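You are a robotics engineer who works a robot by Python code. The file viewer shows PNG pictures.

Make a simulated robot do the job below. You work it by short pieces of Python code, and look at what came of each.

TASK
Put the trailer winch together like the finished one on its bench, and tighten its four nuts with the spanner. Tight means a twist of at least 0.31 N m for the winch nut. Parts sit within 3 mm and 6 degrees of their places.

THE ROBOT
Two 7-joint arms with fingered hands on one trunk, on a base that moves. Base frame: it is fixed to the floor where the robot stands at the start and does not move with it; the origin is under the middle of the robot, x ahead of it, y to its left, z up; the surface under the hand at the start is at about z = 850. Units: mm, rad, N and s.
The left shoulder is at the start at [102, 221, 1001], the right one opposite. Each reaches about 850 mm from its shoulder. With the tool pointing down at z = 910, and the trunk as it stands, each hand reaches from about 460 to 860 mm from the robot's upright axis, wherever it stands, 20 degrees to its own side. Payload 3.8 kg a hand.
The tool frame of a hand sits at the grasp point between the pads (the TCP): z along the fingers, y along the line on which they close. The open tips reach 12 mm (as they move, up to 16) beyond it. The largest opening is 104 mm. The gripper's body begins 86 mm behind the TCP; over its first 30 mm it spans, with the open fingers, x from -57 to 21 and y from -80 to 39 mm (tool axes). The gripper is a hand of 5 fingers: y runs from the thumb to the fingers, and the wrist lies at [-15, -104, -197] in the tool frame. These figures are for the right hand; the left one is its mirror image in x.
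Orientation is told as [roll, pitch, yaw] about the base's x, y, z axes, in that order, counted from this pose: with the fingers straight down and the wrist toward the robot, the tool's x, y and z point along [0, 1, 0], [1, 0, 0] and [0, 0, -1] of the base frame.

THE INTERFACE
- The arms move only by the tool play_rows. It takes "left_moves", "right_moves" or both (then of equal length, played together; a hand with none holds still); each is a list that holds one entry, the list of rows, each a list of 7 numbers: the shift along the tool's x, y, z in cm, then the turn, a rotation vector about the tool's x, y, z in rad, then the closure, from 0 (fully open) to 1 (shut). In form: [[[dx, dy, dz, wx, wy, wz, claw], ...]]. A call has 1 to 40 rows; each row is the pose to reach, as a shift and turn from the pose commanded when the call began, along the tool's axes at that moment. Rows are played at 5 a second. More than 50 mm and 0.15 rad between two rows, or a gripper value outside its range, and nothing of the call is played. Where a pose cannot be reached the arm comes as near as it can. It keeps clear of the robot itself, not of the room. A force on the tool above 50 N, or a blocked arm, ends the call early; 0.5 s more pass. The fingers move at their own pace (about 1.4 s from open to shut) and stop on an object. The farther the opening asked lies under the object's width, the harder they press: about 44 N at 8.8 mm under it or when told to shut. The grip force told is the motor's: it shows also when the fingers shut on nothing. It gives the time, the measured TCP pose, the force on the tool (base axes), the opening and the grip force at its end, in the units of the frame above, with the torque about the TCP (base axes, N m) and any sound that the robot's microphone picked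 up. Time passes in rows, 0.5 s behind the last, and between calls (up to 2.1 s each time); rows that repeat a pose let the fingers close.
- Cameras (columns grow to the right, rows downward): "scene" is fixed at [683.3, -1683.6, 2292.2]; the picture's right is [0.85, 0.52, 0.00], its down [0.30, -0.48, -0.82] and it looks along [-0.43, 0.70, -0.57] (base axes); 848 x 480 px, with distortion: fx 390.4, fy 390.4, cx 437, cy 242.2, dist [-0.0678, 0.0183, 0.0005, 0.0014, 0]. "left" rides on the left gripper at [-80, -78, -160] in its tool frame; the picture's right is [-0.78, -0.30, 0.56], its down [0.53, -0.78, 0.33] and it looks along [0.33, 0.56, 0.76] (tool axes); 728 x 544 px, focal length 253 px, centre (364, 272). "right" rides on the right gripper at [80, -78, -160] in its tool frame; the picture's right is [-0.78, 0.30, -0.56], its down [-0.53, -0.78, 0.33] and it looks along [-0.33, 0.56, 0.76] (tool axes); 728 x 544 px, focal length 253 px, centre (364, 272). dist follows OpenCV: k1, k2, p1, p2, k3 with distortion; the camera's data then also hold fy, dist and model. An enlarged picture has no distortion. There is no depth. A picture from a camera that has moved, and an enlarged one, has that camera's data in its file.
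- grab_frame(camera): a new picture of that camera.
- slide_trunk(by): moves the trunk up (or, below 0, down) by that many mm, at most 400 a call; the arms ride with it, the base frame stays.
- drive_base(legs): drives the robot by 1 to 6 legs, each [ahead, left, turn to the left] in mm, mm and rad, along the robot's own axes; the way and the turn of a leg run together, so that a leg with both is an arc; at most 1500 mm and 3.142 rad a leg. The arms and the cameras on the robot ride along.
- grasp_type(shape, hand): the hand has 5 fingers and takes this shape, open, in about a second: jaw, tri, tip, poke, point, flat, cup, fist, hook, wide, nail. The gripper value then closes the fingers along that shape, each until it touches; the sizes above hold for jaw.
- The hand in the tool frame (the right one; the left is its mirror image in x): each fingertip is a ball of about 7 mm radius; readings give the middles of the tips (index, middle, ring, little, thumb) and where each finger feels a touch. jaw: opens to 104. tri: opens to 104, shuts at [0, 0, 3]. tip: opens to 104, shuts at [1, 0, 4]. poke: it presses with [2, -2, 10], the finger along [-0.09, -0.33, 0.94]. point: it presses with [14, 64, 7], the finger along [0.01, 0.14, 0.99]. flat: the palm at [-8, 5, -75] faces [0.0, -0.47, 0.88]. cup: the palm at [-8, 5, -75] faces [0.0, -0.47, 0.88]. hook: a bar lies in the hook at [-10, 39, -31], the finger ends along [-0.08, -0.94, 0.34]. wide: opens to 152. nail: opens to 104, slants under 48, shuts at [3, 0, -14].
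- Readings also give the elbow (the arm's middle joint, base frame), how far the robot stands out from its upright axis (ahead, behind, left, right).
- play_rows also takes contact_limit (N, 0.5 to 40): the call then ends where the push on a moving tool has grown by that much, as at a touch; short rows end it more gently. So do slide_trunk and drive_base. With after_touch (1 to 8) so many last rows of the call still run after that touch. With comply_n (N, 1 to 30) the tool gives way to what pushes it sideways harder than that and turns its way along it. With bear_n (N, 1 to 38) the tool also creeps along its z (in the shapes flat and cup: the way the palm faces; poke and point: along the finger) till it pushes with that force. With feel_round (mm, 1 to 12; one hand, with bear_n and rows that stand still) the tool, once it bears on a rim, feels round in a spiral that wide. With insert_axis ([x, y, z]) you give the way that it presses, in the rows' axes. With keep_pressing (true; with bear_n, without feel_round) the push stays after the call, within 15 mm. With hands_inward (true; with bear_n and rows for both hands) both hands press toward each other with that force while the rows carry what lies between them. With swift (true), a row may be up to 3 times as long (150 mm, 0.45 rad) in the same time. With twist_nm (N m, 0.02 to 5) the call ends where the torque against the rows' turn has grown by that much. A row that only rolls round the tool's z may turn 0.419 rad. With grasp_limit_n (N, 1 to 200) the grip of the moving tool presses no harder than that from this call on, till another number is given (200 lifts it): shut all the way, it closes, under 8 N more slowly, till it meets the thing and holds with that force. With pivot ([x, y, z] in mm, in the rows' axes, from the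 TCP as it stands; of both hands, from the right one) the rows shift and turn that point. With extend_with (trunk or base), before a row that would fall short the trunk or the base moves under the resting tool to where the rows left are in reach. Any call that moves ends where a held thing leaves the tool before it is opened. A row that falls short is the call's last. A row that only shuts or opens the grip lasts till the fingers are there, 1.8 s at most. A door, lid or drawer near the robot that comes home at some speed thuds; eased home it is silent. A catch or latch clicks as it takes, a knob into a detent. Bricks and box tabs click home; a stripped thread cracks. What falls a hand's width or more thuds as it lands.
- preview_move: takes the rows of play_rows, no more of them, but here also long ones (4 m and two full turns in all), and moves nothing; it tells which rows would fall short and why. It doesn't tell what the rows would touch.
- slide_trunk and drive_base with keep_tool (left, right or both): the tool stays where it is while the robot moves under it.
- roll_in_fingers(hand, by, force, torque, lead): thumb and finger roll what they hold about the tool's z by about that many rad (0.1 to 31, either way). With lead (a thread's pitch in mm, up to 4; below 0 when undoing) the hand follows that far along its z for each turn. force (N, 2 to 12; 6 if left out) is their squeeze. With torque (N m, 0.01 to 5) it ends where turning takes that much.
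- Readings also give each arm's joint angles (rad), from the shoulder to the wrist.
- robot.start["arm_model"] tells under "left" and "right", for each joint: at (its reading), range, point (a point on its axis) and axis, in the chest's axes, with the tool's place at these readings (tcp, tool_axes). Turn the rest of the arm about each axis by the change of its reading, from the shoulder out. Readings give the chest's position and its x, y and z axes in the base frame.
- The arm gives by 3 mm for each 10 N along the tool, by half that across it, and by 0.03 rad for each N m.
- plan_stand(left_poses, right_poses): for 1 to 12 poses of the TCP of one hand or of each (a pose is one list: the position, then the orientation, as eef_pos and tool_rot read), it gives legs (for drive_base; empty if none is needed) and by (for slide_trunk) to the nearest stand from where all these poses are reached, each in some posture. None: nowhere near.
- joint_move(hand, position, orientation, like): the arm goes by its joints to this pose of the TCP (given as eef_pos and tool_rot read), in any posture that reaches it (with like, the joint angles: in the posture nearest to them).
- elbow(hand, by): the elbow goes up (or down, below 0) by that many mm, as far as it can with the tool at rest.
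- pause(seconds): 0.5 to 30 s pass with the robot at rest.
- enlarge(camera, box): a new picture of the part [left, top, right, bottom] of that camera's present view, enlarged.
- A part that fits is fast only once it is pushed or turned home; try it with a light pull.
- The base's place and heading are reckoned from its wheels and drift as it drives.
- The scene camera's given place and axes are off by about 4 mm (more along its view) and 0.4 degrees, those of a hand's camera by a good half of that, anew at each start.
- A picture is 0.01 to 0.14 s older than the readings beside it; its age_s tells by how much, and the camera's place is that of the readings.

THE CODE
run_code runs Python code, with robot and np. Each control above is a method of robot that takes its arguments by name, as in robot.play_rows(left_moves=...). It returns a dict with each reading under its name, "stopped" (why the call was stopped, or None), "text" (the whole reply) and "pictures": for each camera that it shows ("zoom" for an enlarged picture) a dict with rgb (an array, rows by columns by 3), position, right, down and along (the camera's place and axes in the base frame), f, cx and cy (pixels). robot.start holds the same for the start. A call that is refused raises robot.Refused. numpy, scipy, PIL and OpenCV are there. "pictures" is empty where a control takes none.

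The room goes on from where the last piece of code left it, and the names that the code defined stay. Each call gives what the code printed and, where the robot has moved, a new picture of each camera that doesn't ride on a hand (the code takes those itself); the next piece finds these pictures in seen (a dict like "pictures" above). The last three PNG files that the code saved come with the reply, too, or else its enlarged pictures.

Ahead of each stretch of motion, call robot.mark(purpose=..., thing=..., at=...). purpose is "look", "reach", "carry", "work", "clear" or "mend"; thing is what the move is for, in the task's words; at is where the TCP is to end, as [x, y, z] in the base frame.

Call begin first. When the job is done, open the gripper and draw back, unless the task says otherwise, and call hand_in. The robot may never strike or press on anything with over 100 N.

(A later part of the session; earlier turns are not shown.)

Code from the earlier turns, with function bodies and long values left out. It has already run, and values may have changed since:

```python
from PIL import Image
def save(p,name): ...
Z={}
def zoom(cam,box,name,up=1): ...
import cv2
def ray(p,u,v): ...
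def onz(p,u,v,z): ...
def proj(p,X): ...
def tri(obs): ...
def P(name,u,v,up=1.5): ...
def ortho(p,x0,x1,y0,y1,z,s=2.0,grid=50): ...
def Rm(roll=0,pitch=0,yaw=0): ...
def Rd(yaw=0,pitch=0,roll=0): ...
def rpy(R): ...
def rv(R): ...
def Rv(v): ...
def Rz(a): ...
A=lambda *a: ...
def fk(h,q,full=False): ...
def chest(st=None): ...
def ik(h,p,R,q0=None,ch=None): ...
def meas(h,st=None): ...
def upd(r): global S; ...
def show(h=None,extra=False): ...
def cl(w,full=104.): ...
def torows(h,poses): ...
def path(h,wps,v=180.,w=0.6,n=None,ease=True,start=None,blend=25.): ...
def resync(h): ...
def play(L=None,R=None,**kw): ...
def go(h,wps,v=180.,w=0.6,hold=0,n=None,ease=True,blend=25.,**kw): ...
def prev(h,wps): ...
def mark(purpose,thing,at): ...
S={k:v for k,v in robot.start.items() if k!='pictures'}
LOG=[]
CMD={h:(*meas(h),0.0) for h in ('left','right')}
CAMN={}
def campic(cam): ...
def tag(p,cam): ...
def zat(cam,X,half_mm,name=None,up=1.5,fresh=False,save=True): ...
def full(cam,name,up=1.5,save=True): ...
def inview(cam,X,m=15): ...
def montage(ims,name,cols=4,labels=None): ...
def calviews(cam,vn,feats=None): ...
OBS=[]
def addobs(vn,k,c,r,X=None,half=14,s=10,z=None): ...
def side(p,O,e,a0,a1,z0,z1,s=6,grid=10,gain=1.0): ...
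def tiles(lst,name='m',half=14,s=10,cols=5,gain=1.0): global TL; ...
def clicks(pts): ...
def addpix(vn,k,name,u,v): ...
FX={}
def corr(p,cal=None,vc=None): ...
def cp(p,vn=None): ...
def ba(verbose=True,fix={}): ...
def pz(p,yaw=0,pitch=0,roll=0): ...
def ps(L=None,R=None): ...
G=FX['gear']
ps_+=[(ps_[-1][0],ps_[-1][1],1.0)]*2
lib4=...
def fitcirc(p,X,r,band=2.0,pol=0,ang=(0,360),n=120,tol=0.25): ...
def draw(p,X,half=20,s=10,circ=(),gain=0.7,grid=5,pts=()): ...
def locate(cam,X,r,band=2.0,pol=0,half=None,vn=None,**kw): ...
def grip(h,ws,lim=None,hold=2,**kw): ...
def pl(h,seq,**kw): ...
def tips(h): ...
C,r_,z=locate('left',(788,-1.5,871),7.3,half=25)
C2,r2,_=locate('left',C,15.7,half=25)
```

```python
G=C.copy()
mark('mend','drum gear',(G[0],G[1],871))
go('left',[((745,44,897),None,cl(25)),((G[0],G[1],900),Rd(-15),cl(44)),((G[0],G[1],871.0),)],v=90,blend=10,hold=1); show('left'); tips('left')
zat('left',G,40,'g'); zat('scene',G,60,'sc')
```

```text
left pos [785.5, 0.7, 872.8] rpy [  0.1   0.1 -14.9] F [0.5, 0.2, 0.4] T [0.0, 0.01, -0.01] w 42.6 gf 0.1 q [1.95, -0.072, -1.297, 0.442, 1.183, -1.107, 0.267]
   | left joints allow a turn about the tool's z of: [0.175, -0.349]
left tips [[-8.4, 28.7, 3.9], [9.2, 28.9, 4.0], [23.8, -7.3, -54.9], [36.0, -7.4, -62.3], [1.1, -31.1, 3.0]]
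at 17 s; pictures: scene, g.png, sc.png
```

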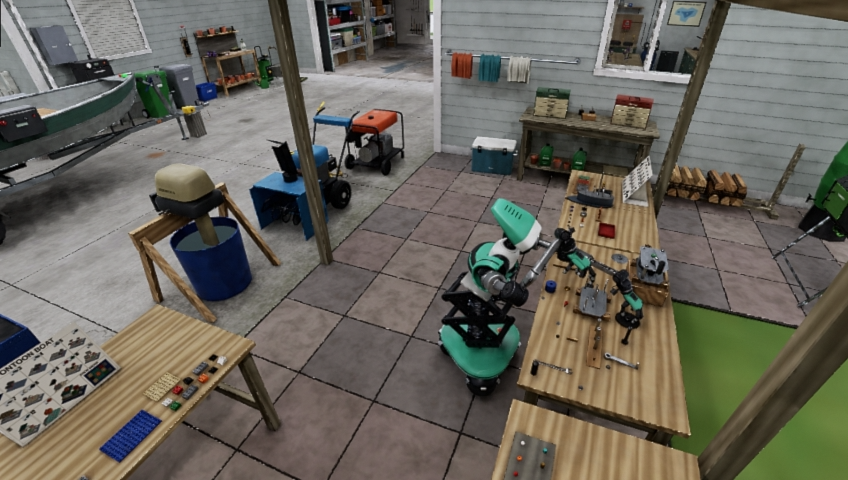

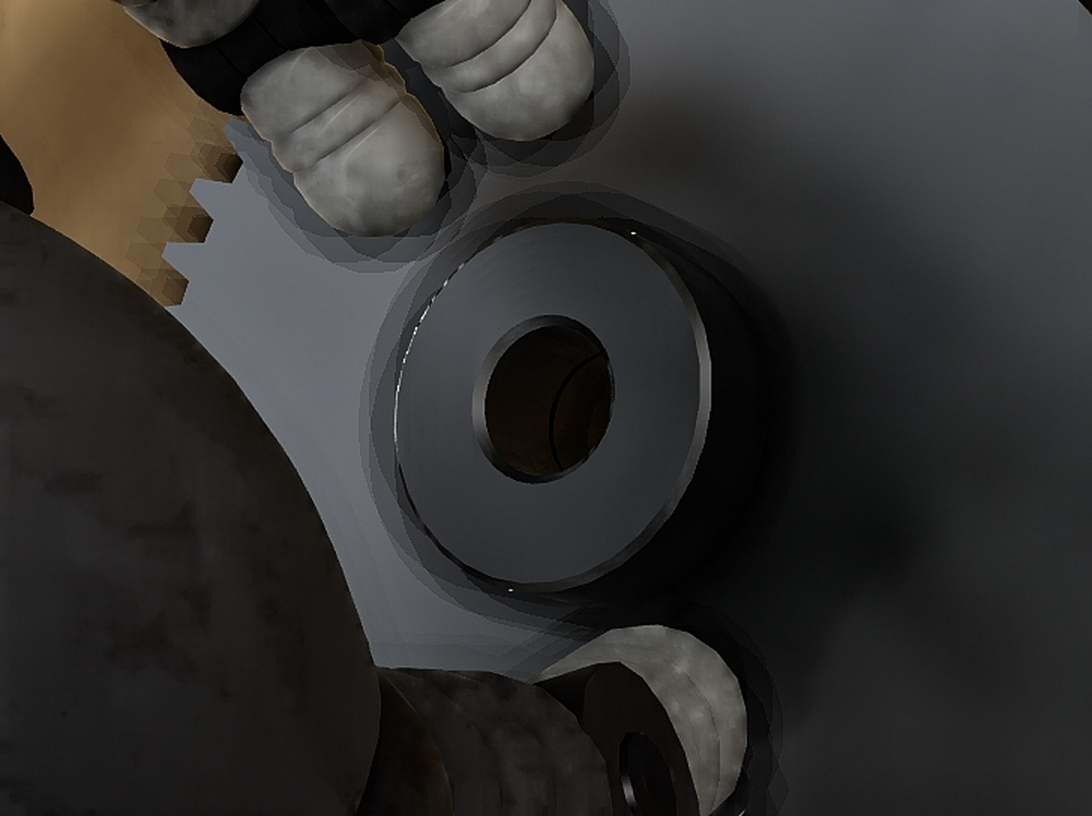

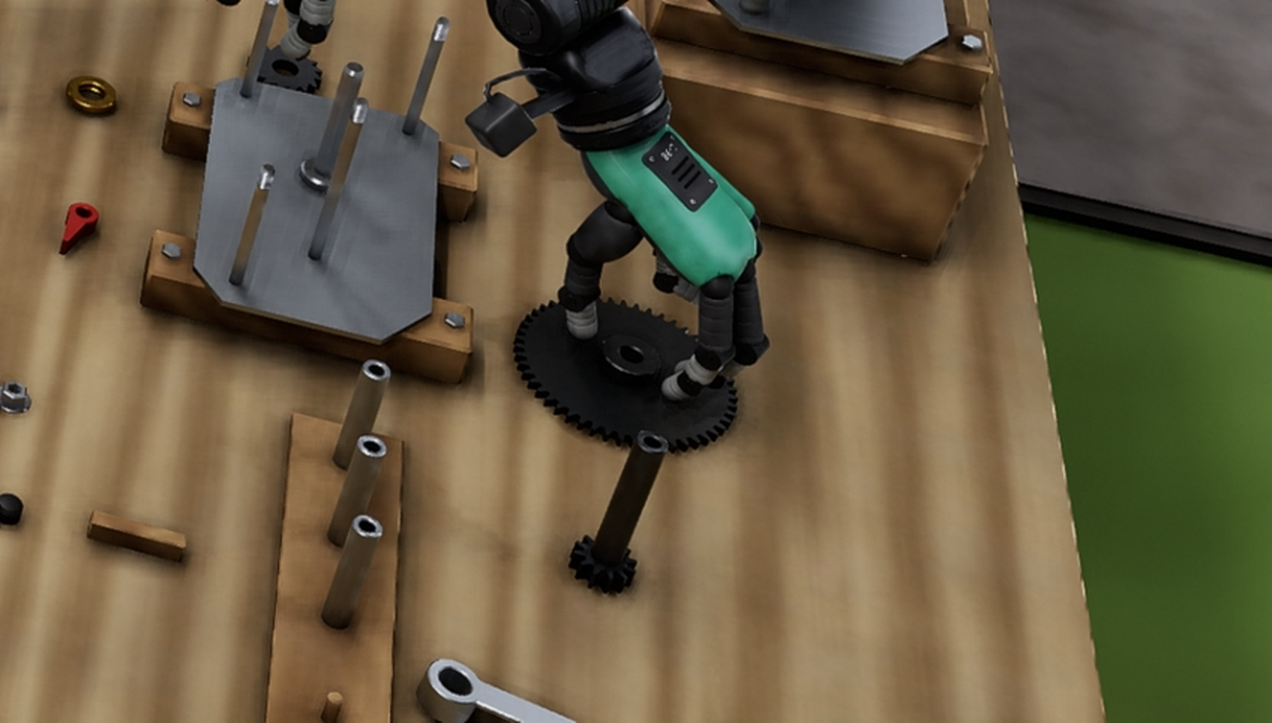

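```python
C,r_,z=locate('left',G,15.3)
p,R,c=CMD['left']
r=pl('left',[(p-A(0,0,k),R,c) for k in (1,2,3,4,5,6)],contact_limit=2); show('left'); tips('left')
```

```text
circle [785.24   0.09 871.  ] r 15.27 q 0.95
STOPPED: stopped in row 6 (left hand): the force on the tool changed by as much as was asked; the commanded pose now lies on the row's line, as far along as the tool got
left pos [787.0, -0.1, 867.8] rpy [  0.1   0.  -14.9] F [-0.2, 0.1, 1.2] T [-0.05, -0.01, 0.0] w 43.4 gf 0.2 q [1.943, -0.073, -1.297, 0.438, 1.178, -1.098, 0.267]
   | left_touch: [[-13.4, 29.9, 12.3], [13.2, 28.7, 11.1], -, -, -]
   | left joints allow a turn about the tool's z of: [0.175, -0.349]
   | stopped in row 6 (left hand): the force on the tool changed by as much as was asked; the commanded pose now lies on the row's line, as far along as the tool got
left tips [[-8.4, 28.6, 3.6], [9.2, 28.9, 4.0], [23.8, -7.3, -54.9], [36.0, -7.4, -62.3], [1.1, -31.1, 3.0]]
at 19 s; pictures: scene, 198_zoom.png
```

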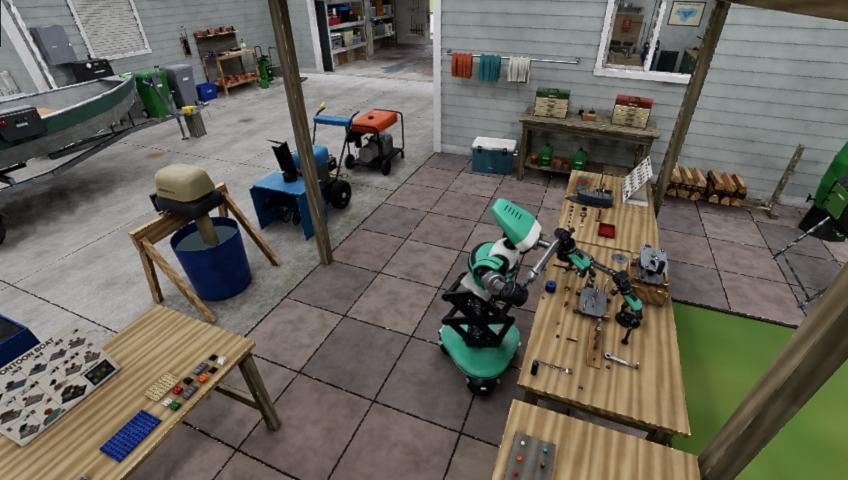

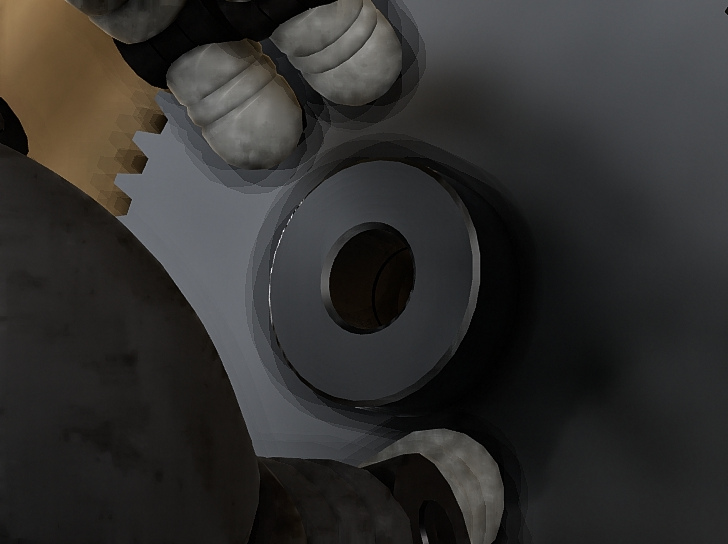

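```python
p,R,c=CMD['left']; p=p+A(-1.2,0,0.8)
seq=[(p,R,cl(w)) for w in (40,36,33,30,27,24,24,24)]
pl('left',seq,grasp_limit_n=12); show('left'); tips('left')
C,r_,z=locate('left',G,15.3); zat('left',G,35,'g')
```

```text
left pos [784.8, -0.4, 869.0] rpy [  0.1   0.1 -14.8] F [-0.5, -0.1, 0.4] T [-0.01, 0.01, -0.01] w 27.1 gf 12.2 q [1.939, -0.056, -1.3, 0.475, 1.173, -1.107, 0.286]
   | left_mean force: [-0.22, 0.0, -0.17]
   | left_touch: [[-6.1, 16.2, 3.8], [6.0, 17.1, 4.1], -, -, [-0.3, -13.7, 2.7]]
   | right_mean force: [-0.09, 0.07, -0.1]
   | left joints allow a turn about the tool's z of: [0.175, -0.349]
left tips [[-9.5, 20.1, 3.5], [8.2, 21.0, 3.6], [25.1, -6.5, -63.4], [35.7, -7.0, -69.1], [0.2, -19.7, 2.9]]
circle [784.8   -0.44 871.  ] r 15.22 q 0.77
at 21 s; pictures: scene, g.png
```

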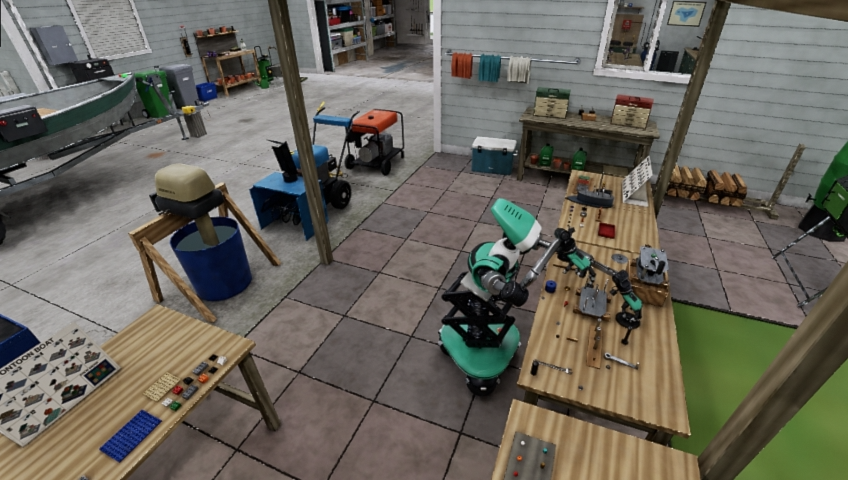

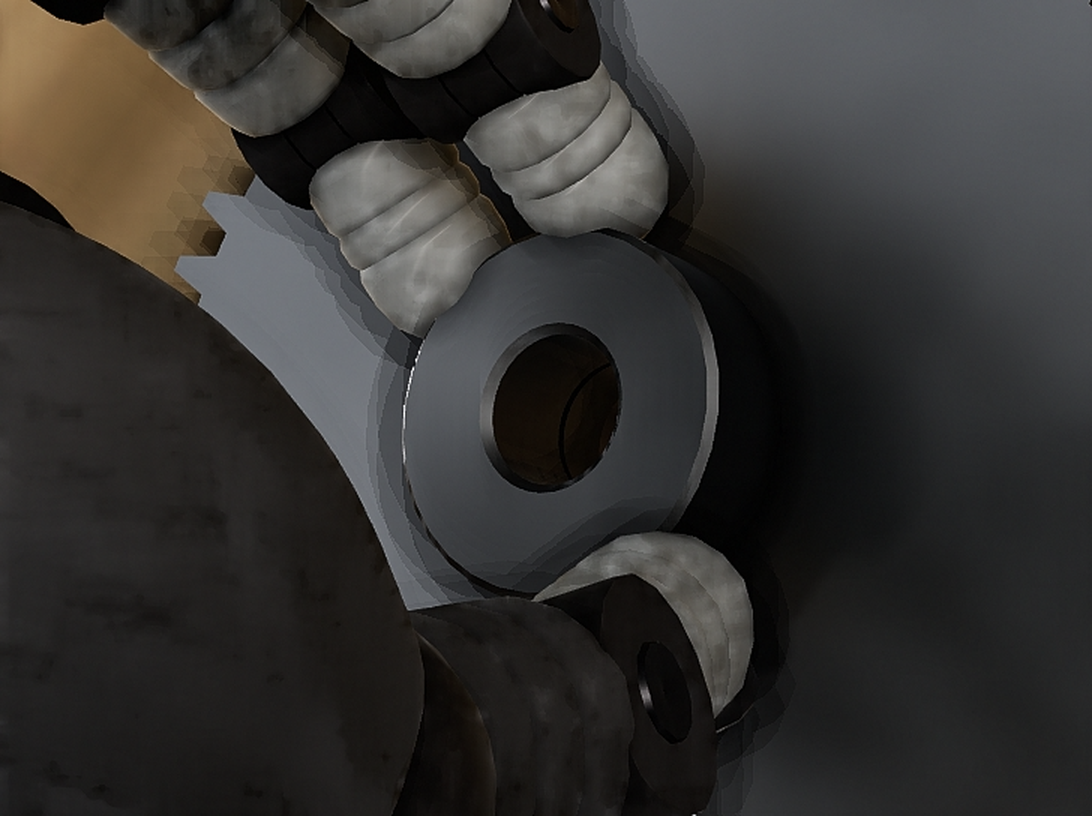

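```python
AX=FX['axle'].copy()
mark('carry','drum gear',(AX[0],AX[1],908))
p,R,c=CMD['left']
seq=[(p,R,cl(21))]*1+path('left',[((p[0]-3,p[1]+1,p[2]+20),)],v=60,start=(p,R,cl(21)))
pl('left',seq+[seq[-1]],grasp_limit_n=18); show('left'); tips('left')
if S['left_gripper_width']>22:
    go('left',[((765,10,965),),((700,35,1015),Rd(-10)),((AX[0],AX[1],1012),),((AX[0],AX[1],1002),)],v=140,hold=1,blend=20); show('left'); tips('left')
full('left','lf'); zat('scene',(600,38,970),70,'sc'); zat('right',(600,38,970),60,'rz')
```

```text
left pos [781.3, 1.0, 888.7] rpy [  0.1   0.2 -14.9] F [0.6, 0.1, -5.0] T [0.0, 0.0, 0.04] w 24.1 gf 15.3 q [1.984, -0.038, -1.36, 0.499, 1.244, -1.127, 0.298]
   | left_touch: [[-5.9, 16.9, 3.7], [5.9, 18.3, 3.9], -, -, [0.3, -13.8, 2.8]]
   | left joints allow a turn about the tool's z of: [0.175, -0.349]
left tips [[-9.5, 20.1, 3.5], [9.1, 23.2, 3.5], [25.7, -5.0, -65.6], [36.3, -4.7, -70.1], [-1.0, -17.9, 3.3]]
left pos [599.0, 40.1, 1001.5] rpy [ -0.2   0.1 -10.2] F [0.2, 0.4, -5.6] T [-0.01, 0.0, -0.01] w 24.2 gf 17.7 q [2.14, 0.532, -1.316, 1.644, 1.292, -1.545, 0.915]
   | left_touch: [[-5.4, 16.1, 4.8], [7.3, 17.3, 4.3], -, -, [0.6, -13.2, 3.3]]
   | left joints allow a turn about the tool's z of: [2.094, -1.745]
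left tips [[-9.5, 20.1, 3.5], [10.2, 21.1, 3.8], [25.7, -5.0, -65.6], [36.3, -4.7, -70.1], [-1.7, -17.8, 2.9]]
at 26 s; pictures: scene, lf.png, sc.png, rz.png
```

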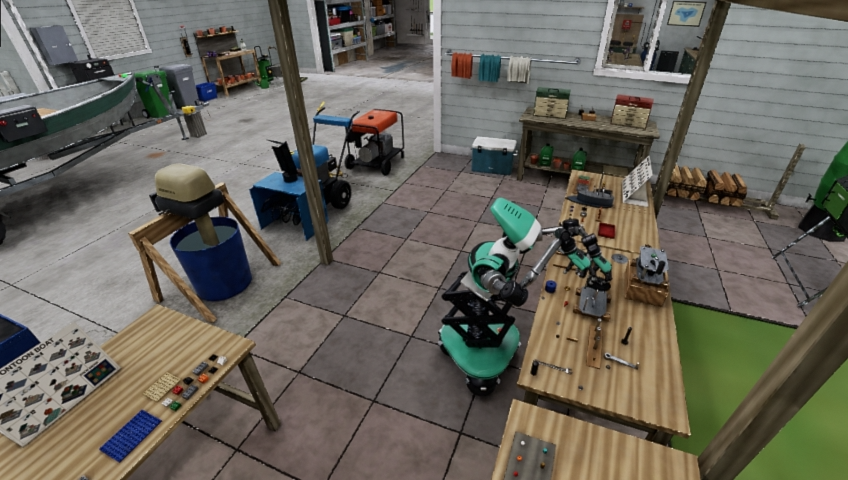

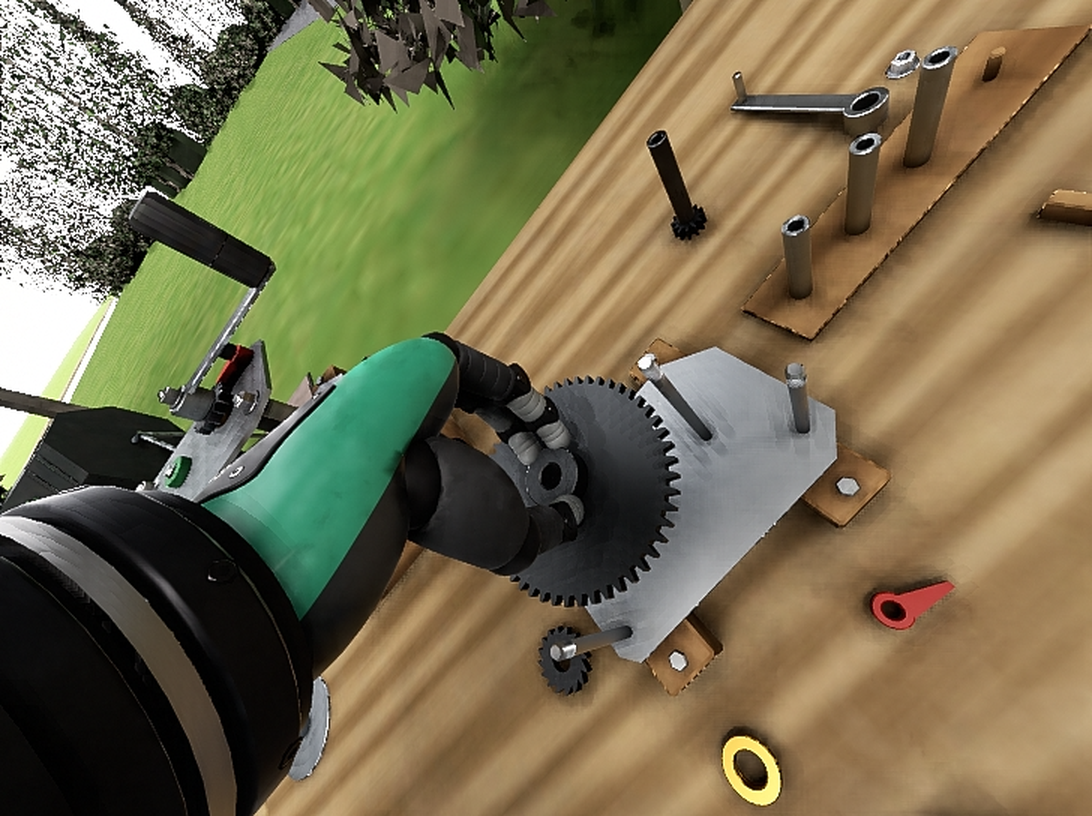

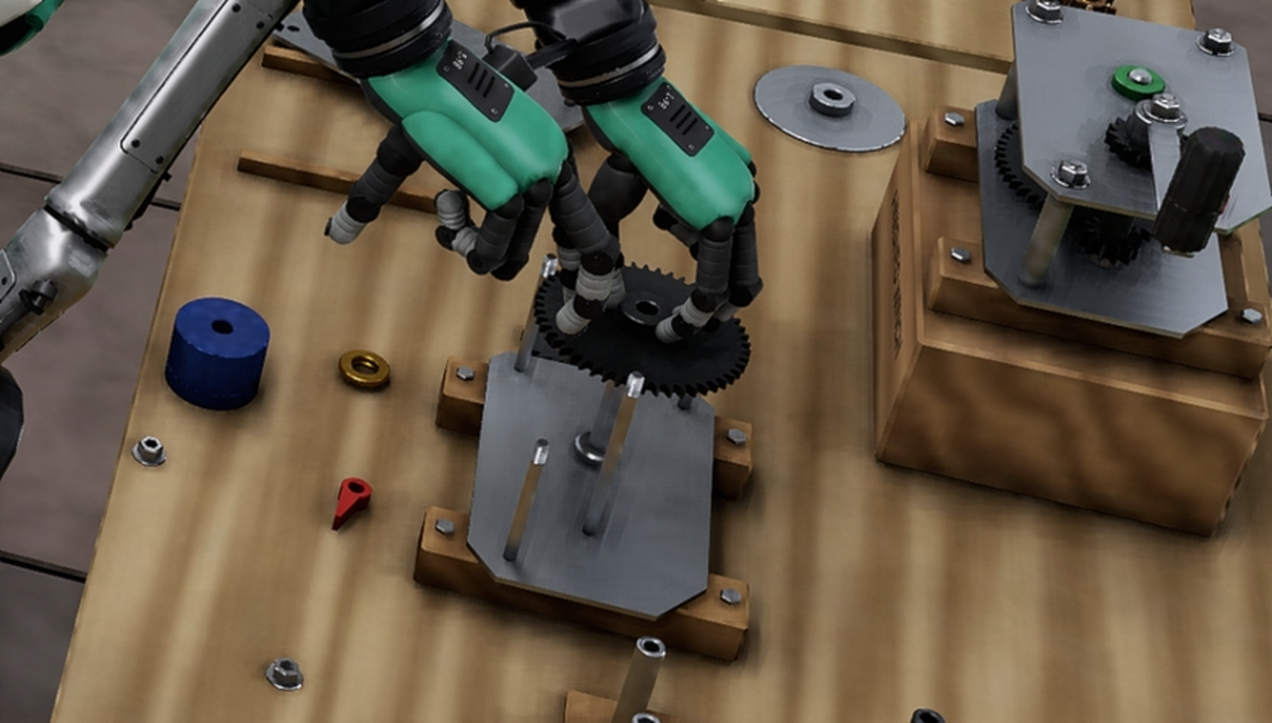

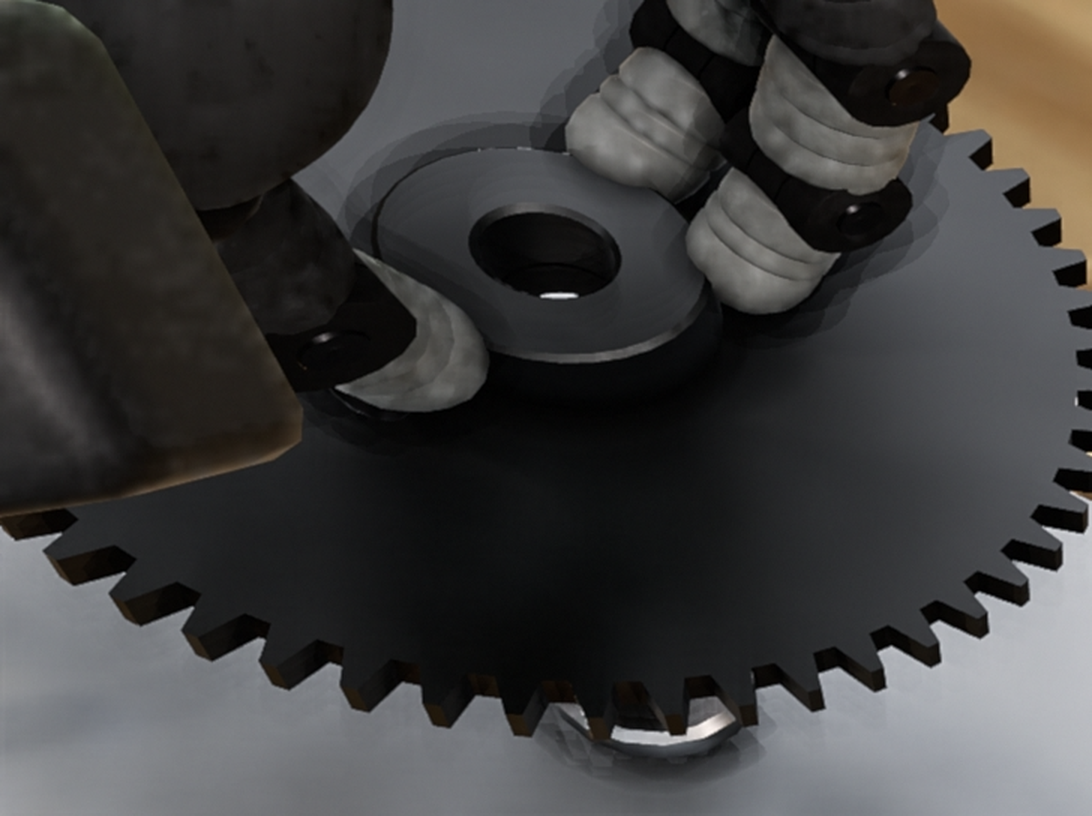

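```python
RAD={'studA':2.85,'studB':2.85,'studC':2.85,'pin':2.85,'axle':4.3,'spacer1':6.8,'spacer2':6.8,'spacer3':6.8,'pinion':7.2,'drum':7.15,'disc':7.15,'brass':14.6,'ratchet':8.3,'pawl':5.1,'crankhub':9.2}
def autoobs(cam,vn,ks,band=1.5,add=True,name='m',half=12,s=10,cols=6):
    campic(cam); CAMN[cam+'_t']=S['time']; ims=[];lb=[]; out={}
    for k in ks:
        X,r=(FX[k],RAD[k]) if isinstance(k,str) else k[1:]; k=k if isinstance(k,str) else k[0]
        if not inview(cam,X,25): continue
        z0=zat(cam,X,r+6); z=cp(z0,vn)
        try: C,rr,q=fitcirc(z,X,r,band,tol=0.15)
        except Exception as e: print(k,'fail'); continue
        print(k,(C-X)[:2].round(2),'r %.2f q %.2f'%(rr,q)); h_=max(half,r+3); ims.append(draw(z,X,h_,s*half/h_,[(C,rr)],grid=0)); lb.append(k)
        u,v=proj(z,C); out[k]=(vn,k,z0,u,v)
    montage(ims,name,cols,lb); return out
o1=autoobs('left','L4',['pin','studB','studC','spacer1','spacer2','spacer3','pinion','brass','pawl','crankhub',('held1',A(599,40,1003.5),7.15)],name='m1')
o2=autoobs('right','R1',['pin','studB','studC','spacer1','spacer2','spacer3','pinion','pawl',('held1',A(599,40,1003.5),7.15)],name='m2')
```

```text
pin [-0.32 -0.7 ] r 2.99 q 0.98
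studB [-0.65 -0.18] r 2.97 q 0.94
studC [-0.42 -0.9 ] r 3.00 q 0.91
spacer1 [-0.27 -0.96] r 7.47 q 0.86
spacer2 [-0.17 -1.15] r 7.49 q 0.78
spacer3 [-0.15 -1.39] r 7.53 q 0.78
pinion [ 0.25 -0.85] r 8.07 q 0.72
brass [-1.17  0.12] r 14.87 q 1.00
pawl [-0.94 -0.88] r 5.18 q 1.00
crankhub [ 0.32 -1.05] r 8.59 q 0.52
held1 [ 2.15 -0.74] r 6.38 q 0.68
pin [-1.67 -1.04] r 3.00 q 0.97
studC [-1.64 -0.57] r 2.94 q 0.85
spacer1 [-1.55 -0.72] r 6.86 q 0.82
spacer2 [-2.31 -0.58] r 7.27 q 0.72
spacer3 [-2.12 -0.22] r 7.32 q 0.76
pinion [-2.1  -0.37] r 7.45 q 0.50
pawl [-1.52 -0.93] r 5.09 q 0.98
held1 [ 1.12 -1.72] r 6.29 q 0.65
at 26 s; pictures: m1.png, m2.png
```

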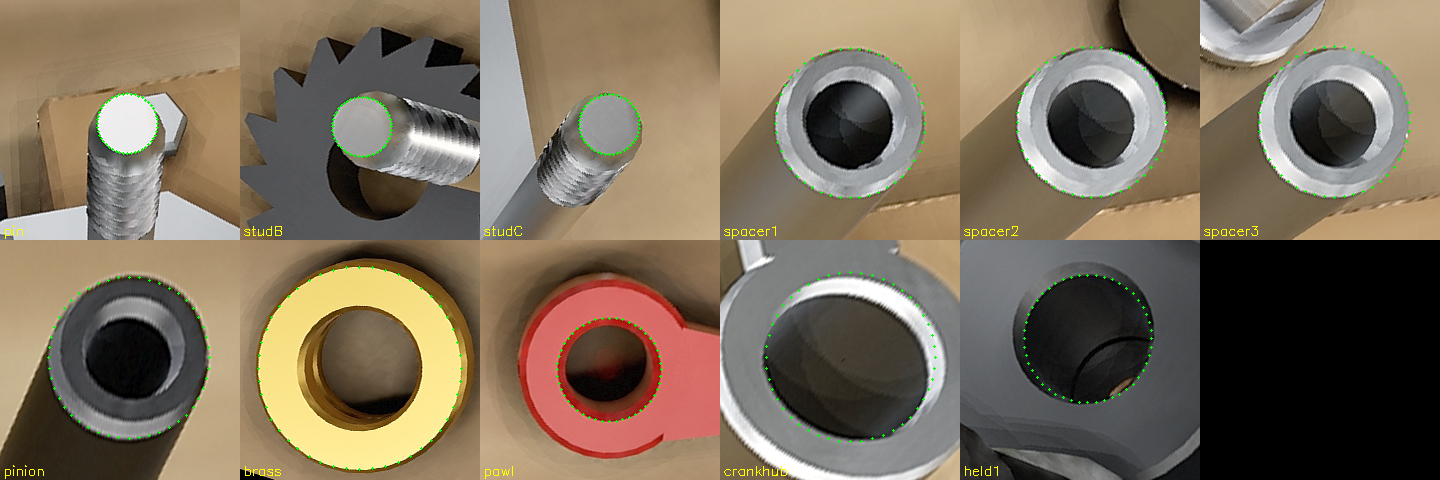

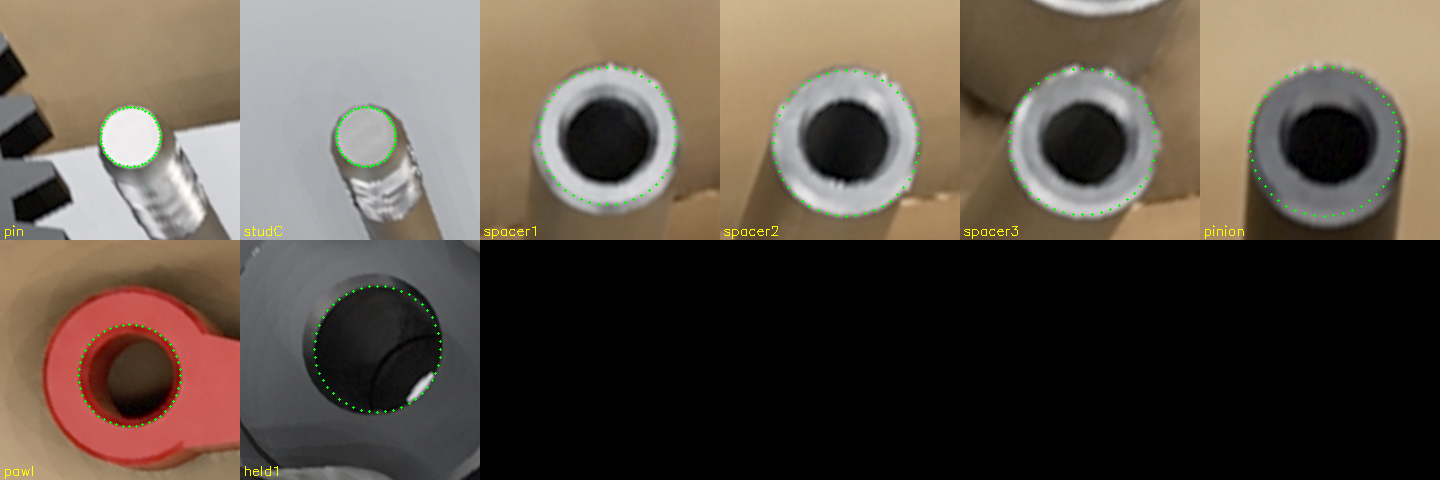

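```python
for o in (o1,o2):
    for k in ('pin','studB','studC','brass','pawl'):
        if k in o: OBS.append(o[k])
p,R,c=CMD['left']; q=p+A(-3.2,-1.4,0)
seq=[(q+A(0,0,-1),R,c),(q+A(0,0,-3),R,c)]+[(q+A(0,0,-k),R,c) for k in np.arange(6,100,4.5)]
pl('left',seq,contact_limit=8); show('left'); tips('left')
zat('right',(600,38,920),70,'rz'); zat('scene',(600,38,920),60,'sc')
```

```text
STOPPED: stopped in row 20 (left hand): the force on the tool changed by as much as was asked; the commanded pose now lies on the row's line, as far along as the tool got
left pos [594.6, 38.5, 931.0] rpy [ -0.2   0.1 -10.3] F [-2.7, 1.4, -0.5] T [-0.03, -0.06, -0.02] w 18.5 gf 18.1 q [2.066, 0.59, -1.391, 1.773, 1.215, -1.459, 1.002]
   | left_touch: [[-3.1, 6.4, 1.5], [5.2, 9.0, 1.8], -, -, [0.8, -2.1, 0.1]]
   | left joints allow a turn about the tool's z of: [2.269, -2.094]
   | stopped in row 20 (left hand): the force on the tool changed by as much as was asked; the commanded pose now lies on the row's line, as far along as the tool got
left tips [[-6.2, 9.4, 0.5], [8.9, 13.1, 1.2], [25.7, -5.0, -65.6], [36.3, -4.7, -70.1], [-1.5, -7.2, 0.2]]
at 30 s; pictures: scene, rz.png, sc.png
```

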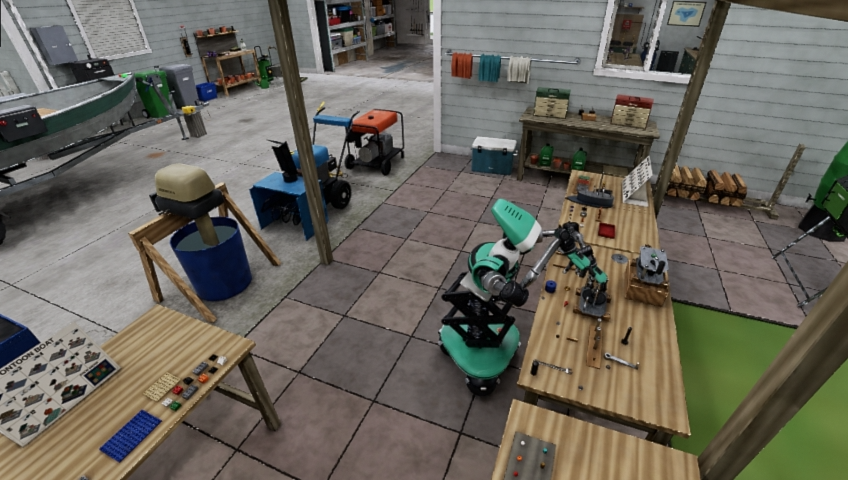

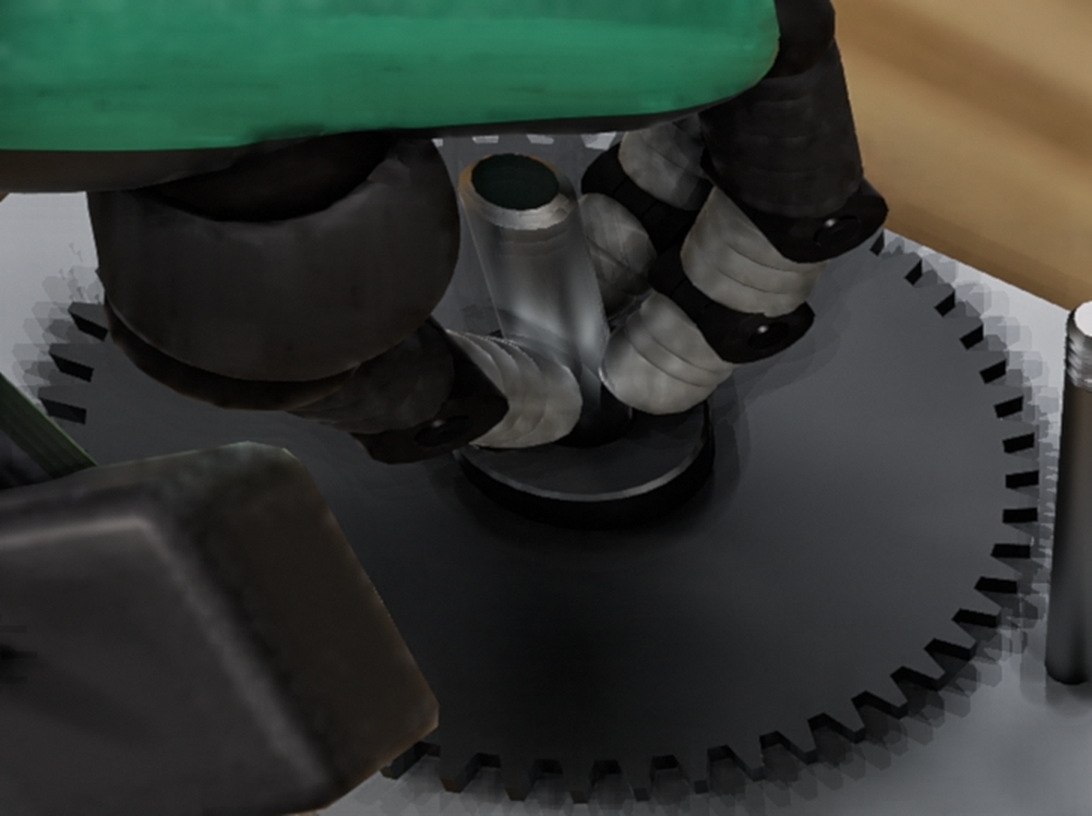

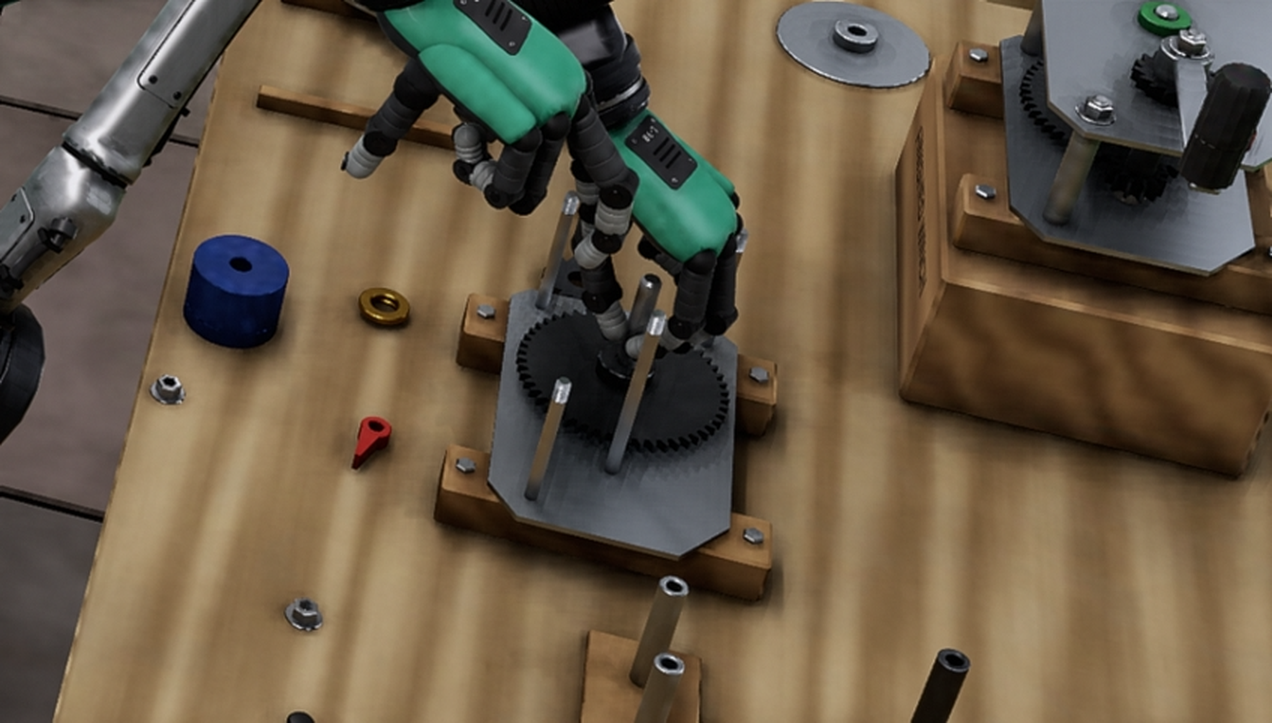

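```python
D=FX['disc'].copy(); DR=FX['drum'].copy()
wl=[((595,38.5,935),None,cl(45)),((595,40,1012),),((600,200,1020),Rd(0)),((620,450,960),Rd(10)),((D[0],D[1],900),Rd(10),cl(42))]
wr=[((470,-130,1090),Rd(35),cl(85)),((380,10,1000),Rd(60)),((DR[0],DR[1],935),)]
print(prev('left',wl)); print(prev('right',wr+[((DR[0],DR[1],880),),((DR[0],DR[1],1000),),((480,30,1040),Rd(40)),((599,38,1040),Rd(25)),((599,38,930),)]))
```

```text
every row is in reach
left fingertips at the last pose, as now bent (base frame): [[663.0, 523.0, 899.0], [664.0, 539.0, 899.0], [644.0, 553.0, 966.0], [640.0, 564.0, 970.0], [646.0, 526.0, 900.0]]
right hand would fall short: row 6, 7, 8 (row 6: the arm would meet the other arm; short by 54.0 mm and 0.175 rad; another posture of the arm reaches the last pose; with extend_with the robot looks for a place from which the rows are in reach)
right fingertips at the last pose, as now bent (base frame): [[647.0, 69.0, 928.0], [655.0, 54.0, 927.0], [602.0, 12.0, 986.0], [605.0, 1.0, 992.0], [543.0, 12.0, 929.0]]
at 30 s; pictures: scene
```

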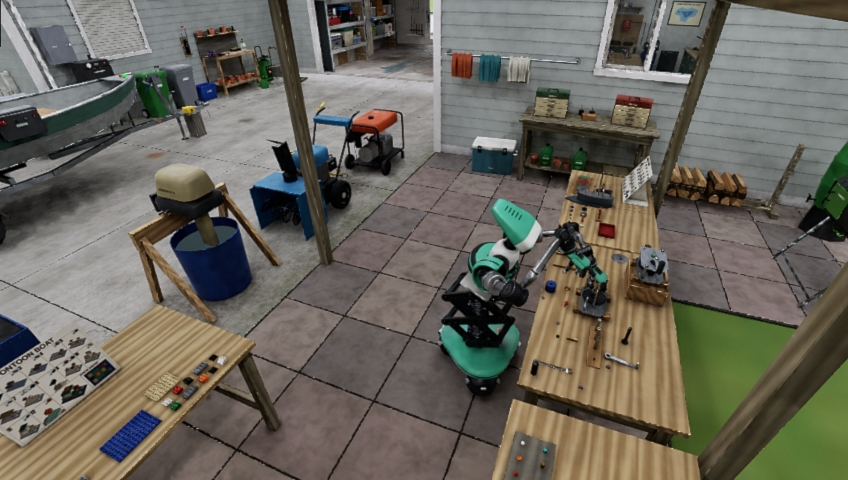

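```python
mark('clear','drum gear',(595,40,1012))
p,R,c=CMD['left']
seq=[(p,R,cl(32)),(p,R,cl(45))]
pl('left',seq+path('left',[((595,40,1015),)],start=seq[-1],v=160))
mark('reach','drum',(DR[0],DR[1],884))
L_=path('left',wl[2:]); R_=path('right',wr); print(len(L_),len(R_))
n=max(len(L_),len(R_))
play(L=path('left',wl[2:],n=n),R=path('right',wr,n=n)); show(); tips('right')
full('right','rf'); full('left','lf'); zat('scene',(600,38,910),60,'sc')
```

```text
18 15
left pos [650.3, 527.6, 900.1] rpy [ 0.1 -0.1 10.3] F [0.2, 0.2, -0.4] T [0.02, -0.03, -0.02] w 42.0 gf 0.1 q [1.883, 1.208, -1.281, 1.189, 1.365, -1.192, 0.152]
right pos [370.3, 24.1, 936.1] rpy [ 0.5  0.1 59.9] F [-0.1, -0.6, 0.8] T [0.0, 0.02, 0.0] w 84.8 gf 0.0 q [2.032, 0.724, -1.251, 2.325, -1.571, 1.258, -2.508]
   | left joints allow a turn about the tool's z of: [0.698, -1.745]
   | right joints allow a turn about the tool's z of: [0.698, -0.349]
right tips [[9.1, 49.3, 4.3], [-9.4, 49.4, 3.9], [-25.3, -7.9, -54.5], [-36.2, -7.7, -61.8], [-0.6, -49.8, 2.5]]
at 38 s; pictures: scene, rf.png, lf.png, sc.png
```

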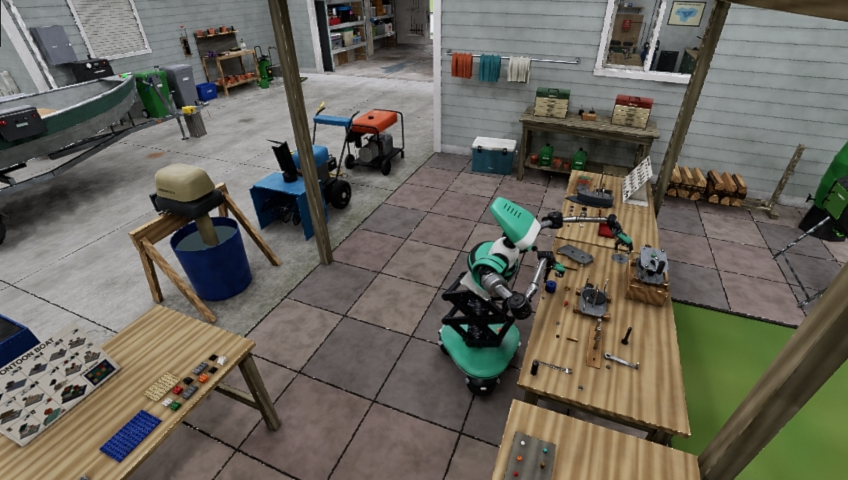

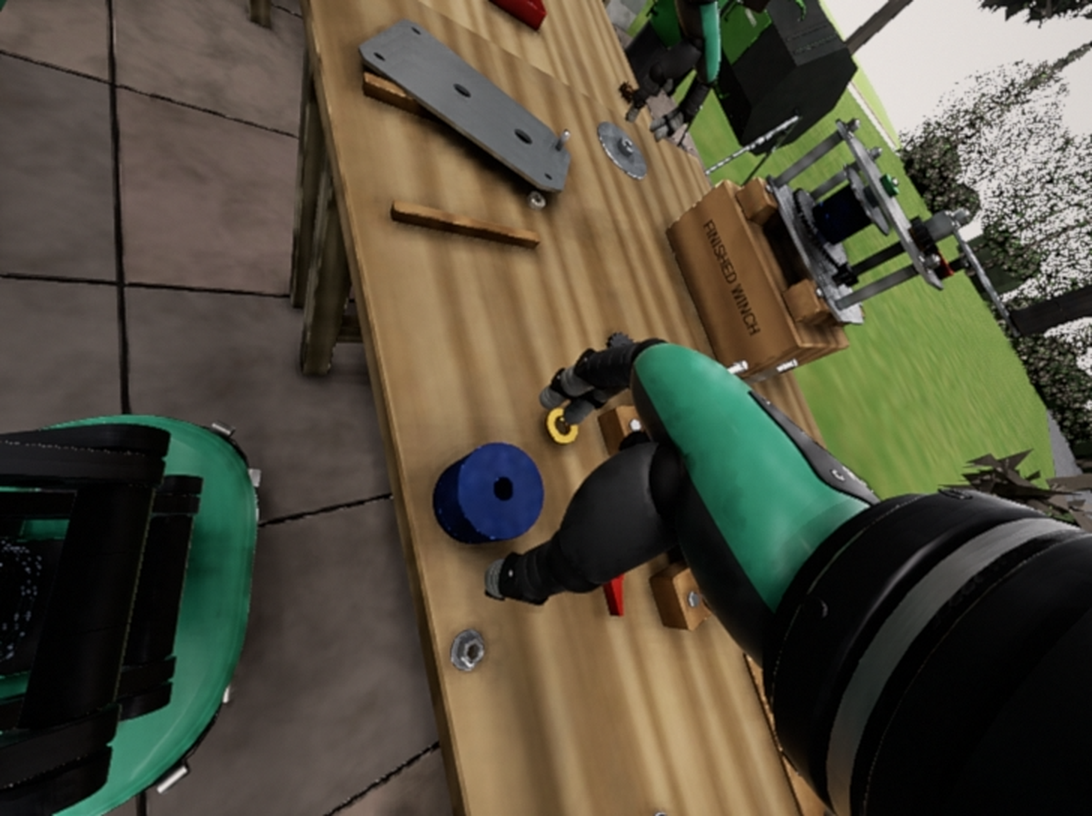

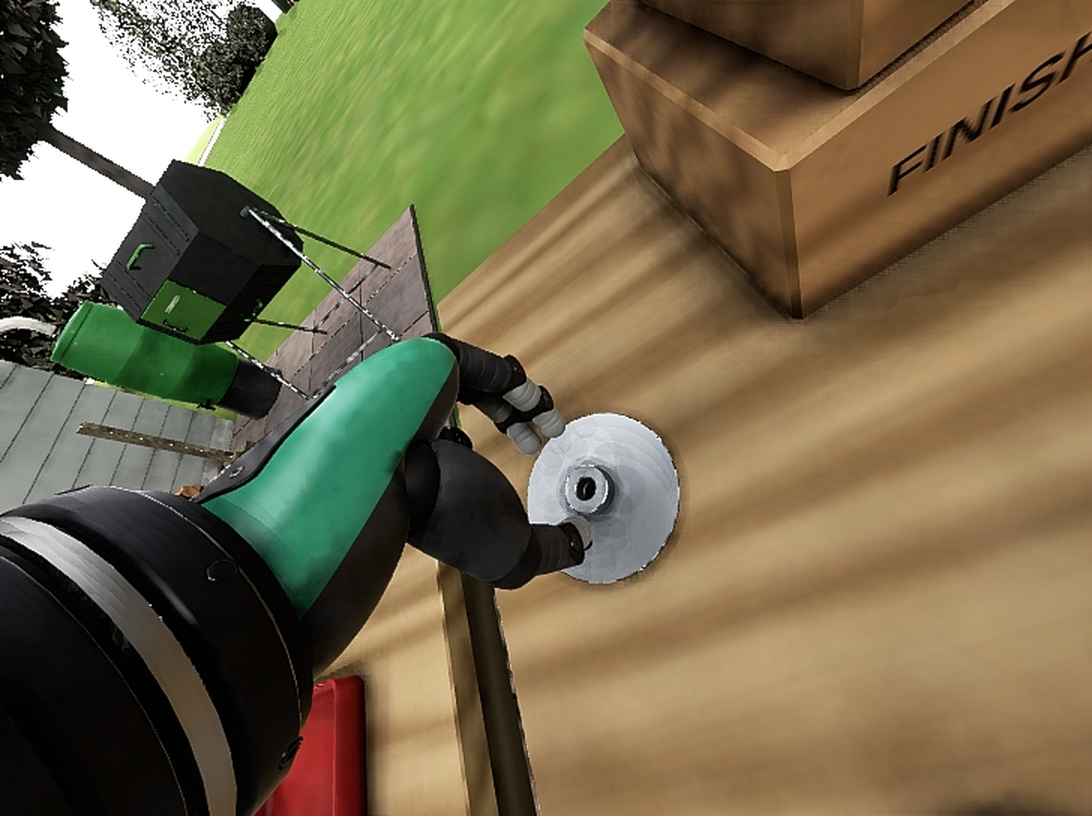

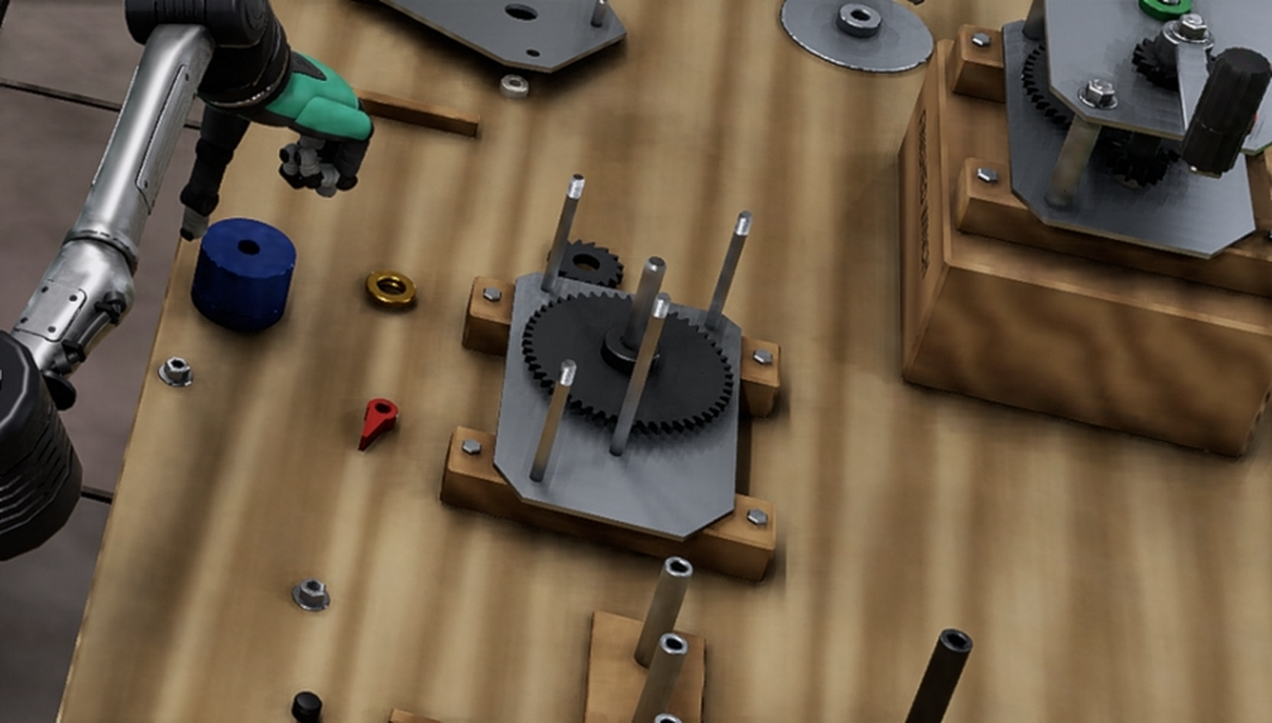

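```python
o=autoobs('right','R2',['drum','brass','disc',('coverpin',FX['coverpin'],3.0)],name='m1',band=2.5)
z=zat('right',(420,390,865),85,'rc',save=False)
Image.fromarray(np.asarray(z['rgb']).astype(np.uint8)).point(lambda v:255*(v/255)**0.5).resize((1456,1088),Image.LANCZOS).save('rc.png')
z=zat('scene',(410,410,865),70,'sc2',save=False)
Image.fromarray(np.asarray(z['rgb']).astype(np.uint8)).point(lambda v:255*(v/255)**0.5).resize((1272,723),Image.LANCZOS).save('sc2.png')
full('right','rf2',save=False)
ol=autoobs('left','L5',['disc'],name='m2',band=2.5)
import os; os.remove('m2.png')
```

```text
drum [-0.82  0.34] r 6.52 q 0.92
brass [0.15 0.67] r 14.84 q 0.78
disc [-1.27 -1.83] r 6.12 q 0.49
coverpin [-0.73 -1.52] r 2.56 q 0.51
disc [-1.33 -0.69] r 6.31 q 0.88
at 38 s; pictures: m1.png, rc.png, sc2.png
```

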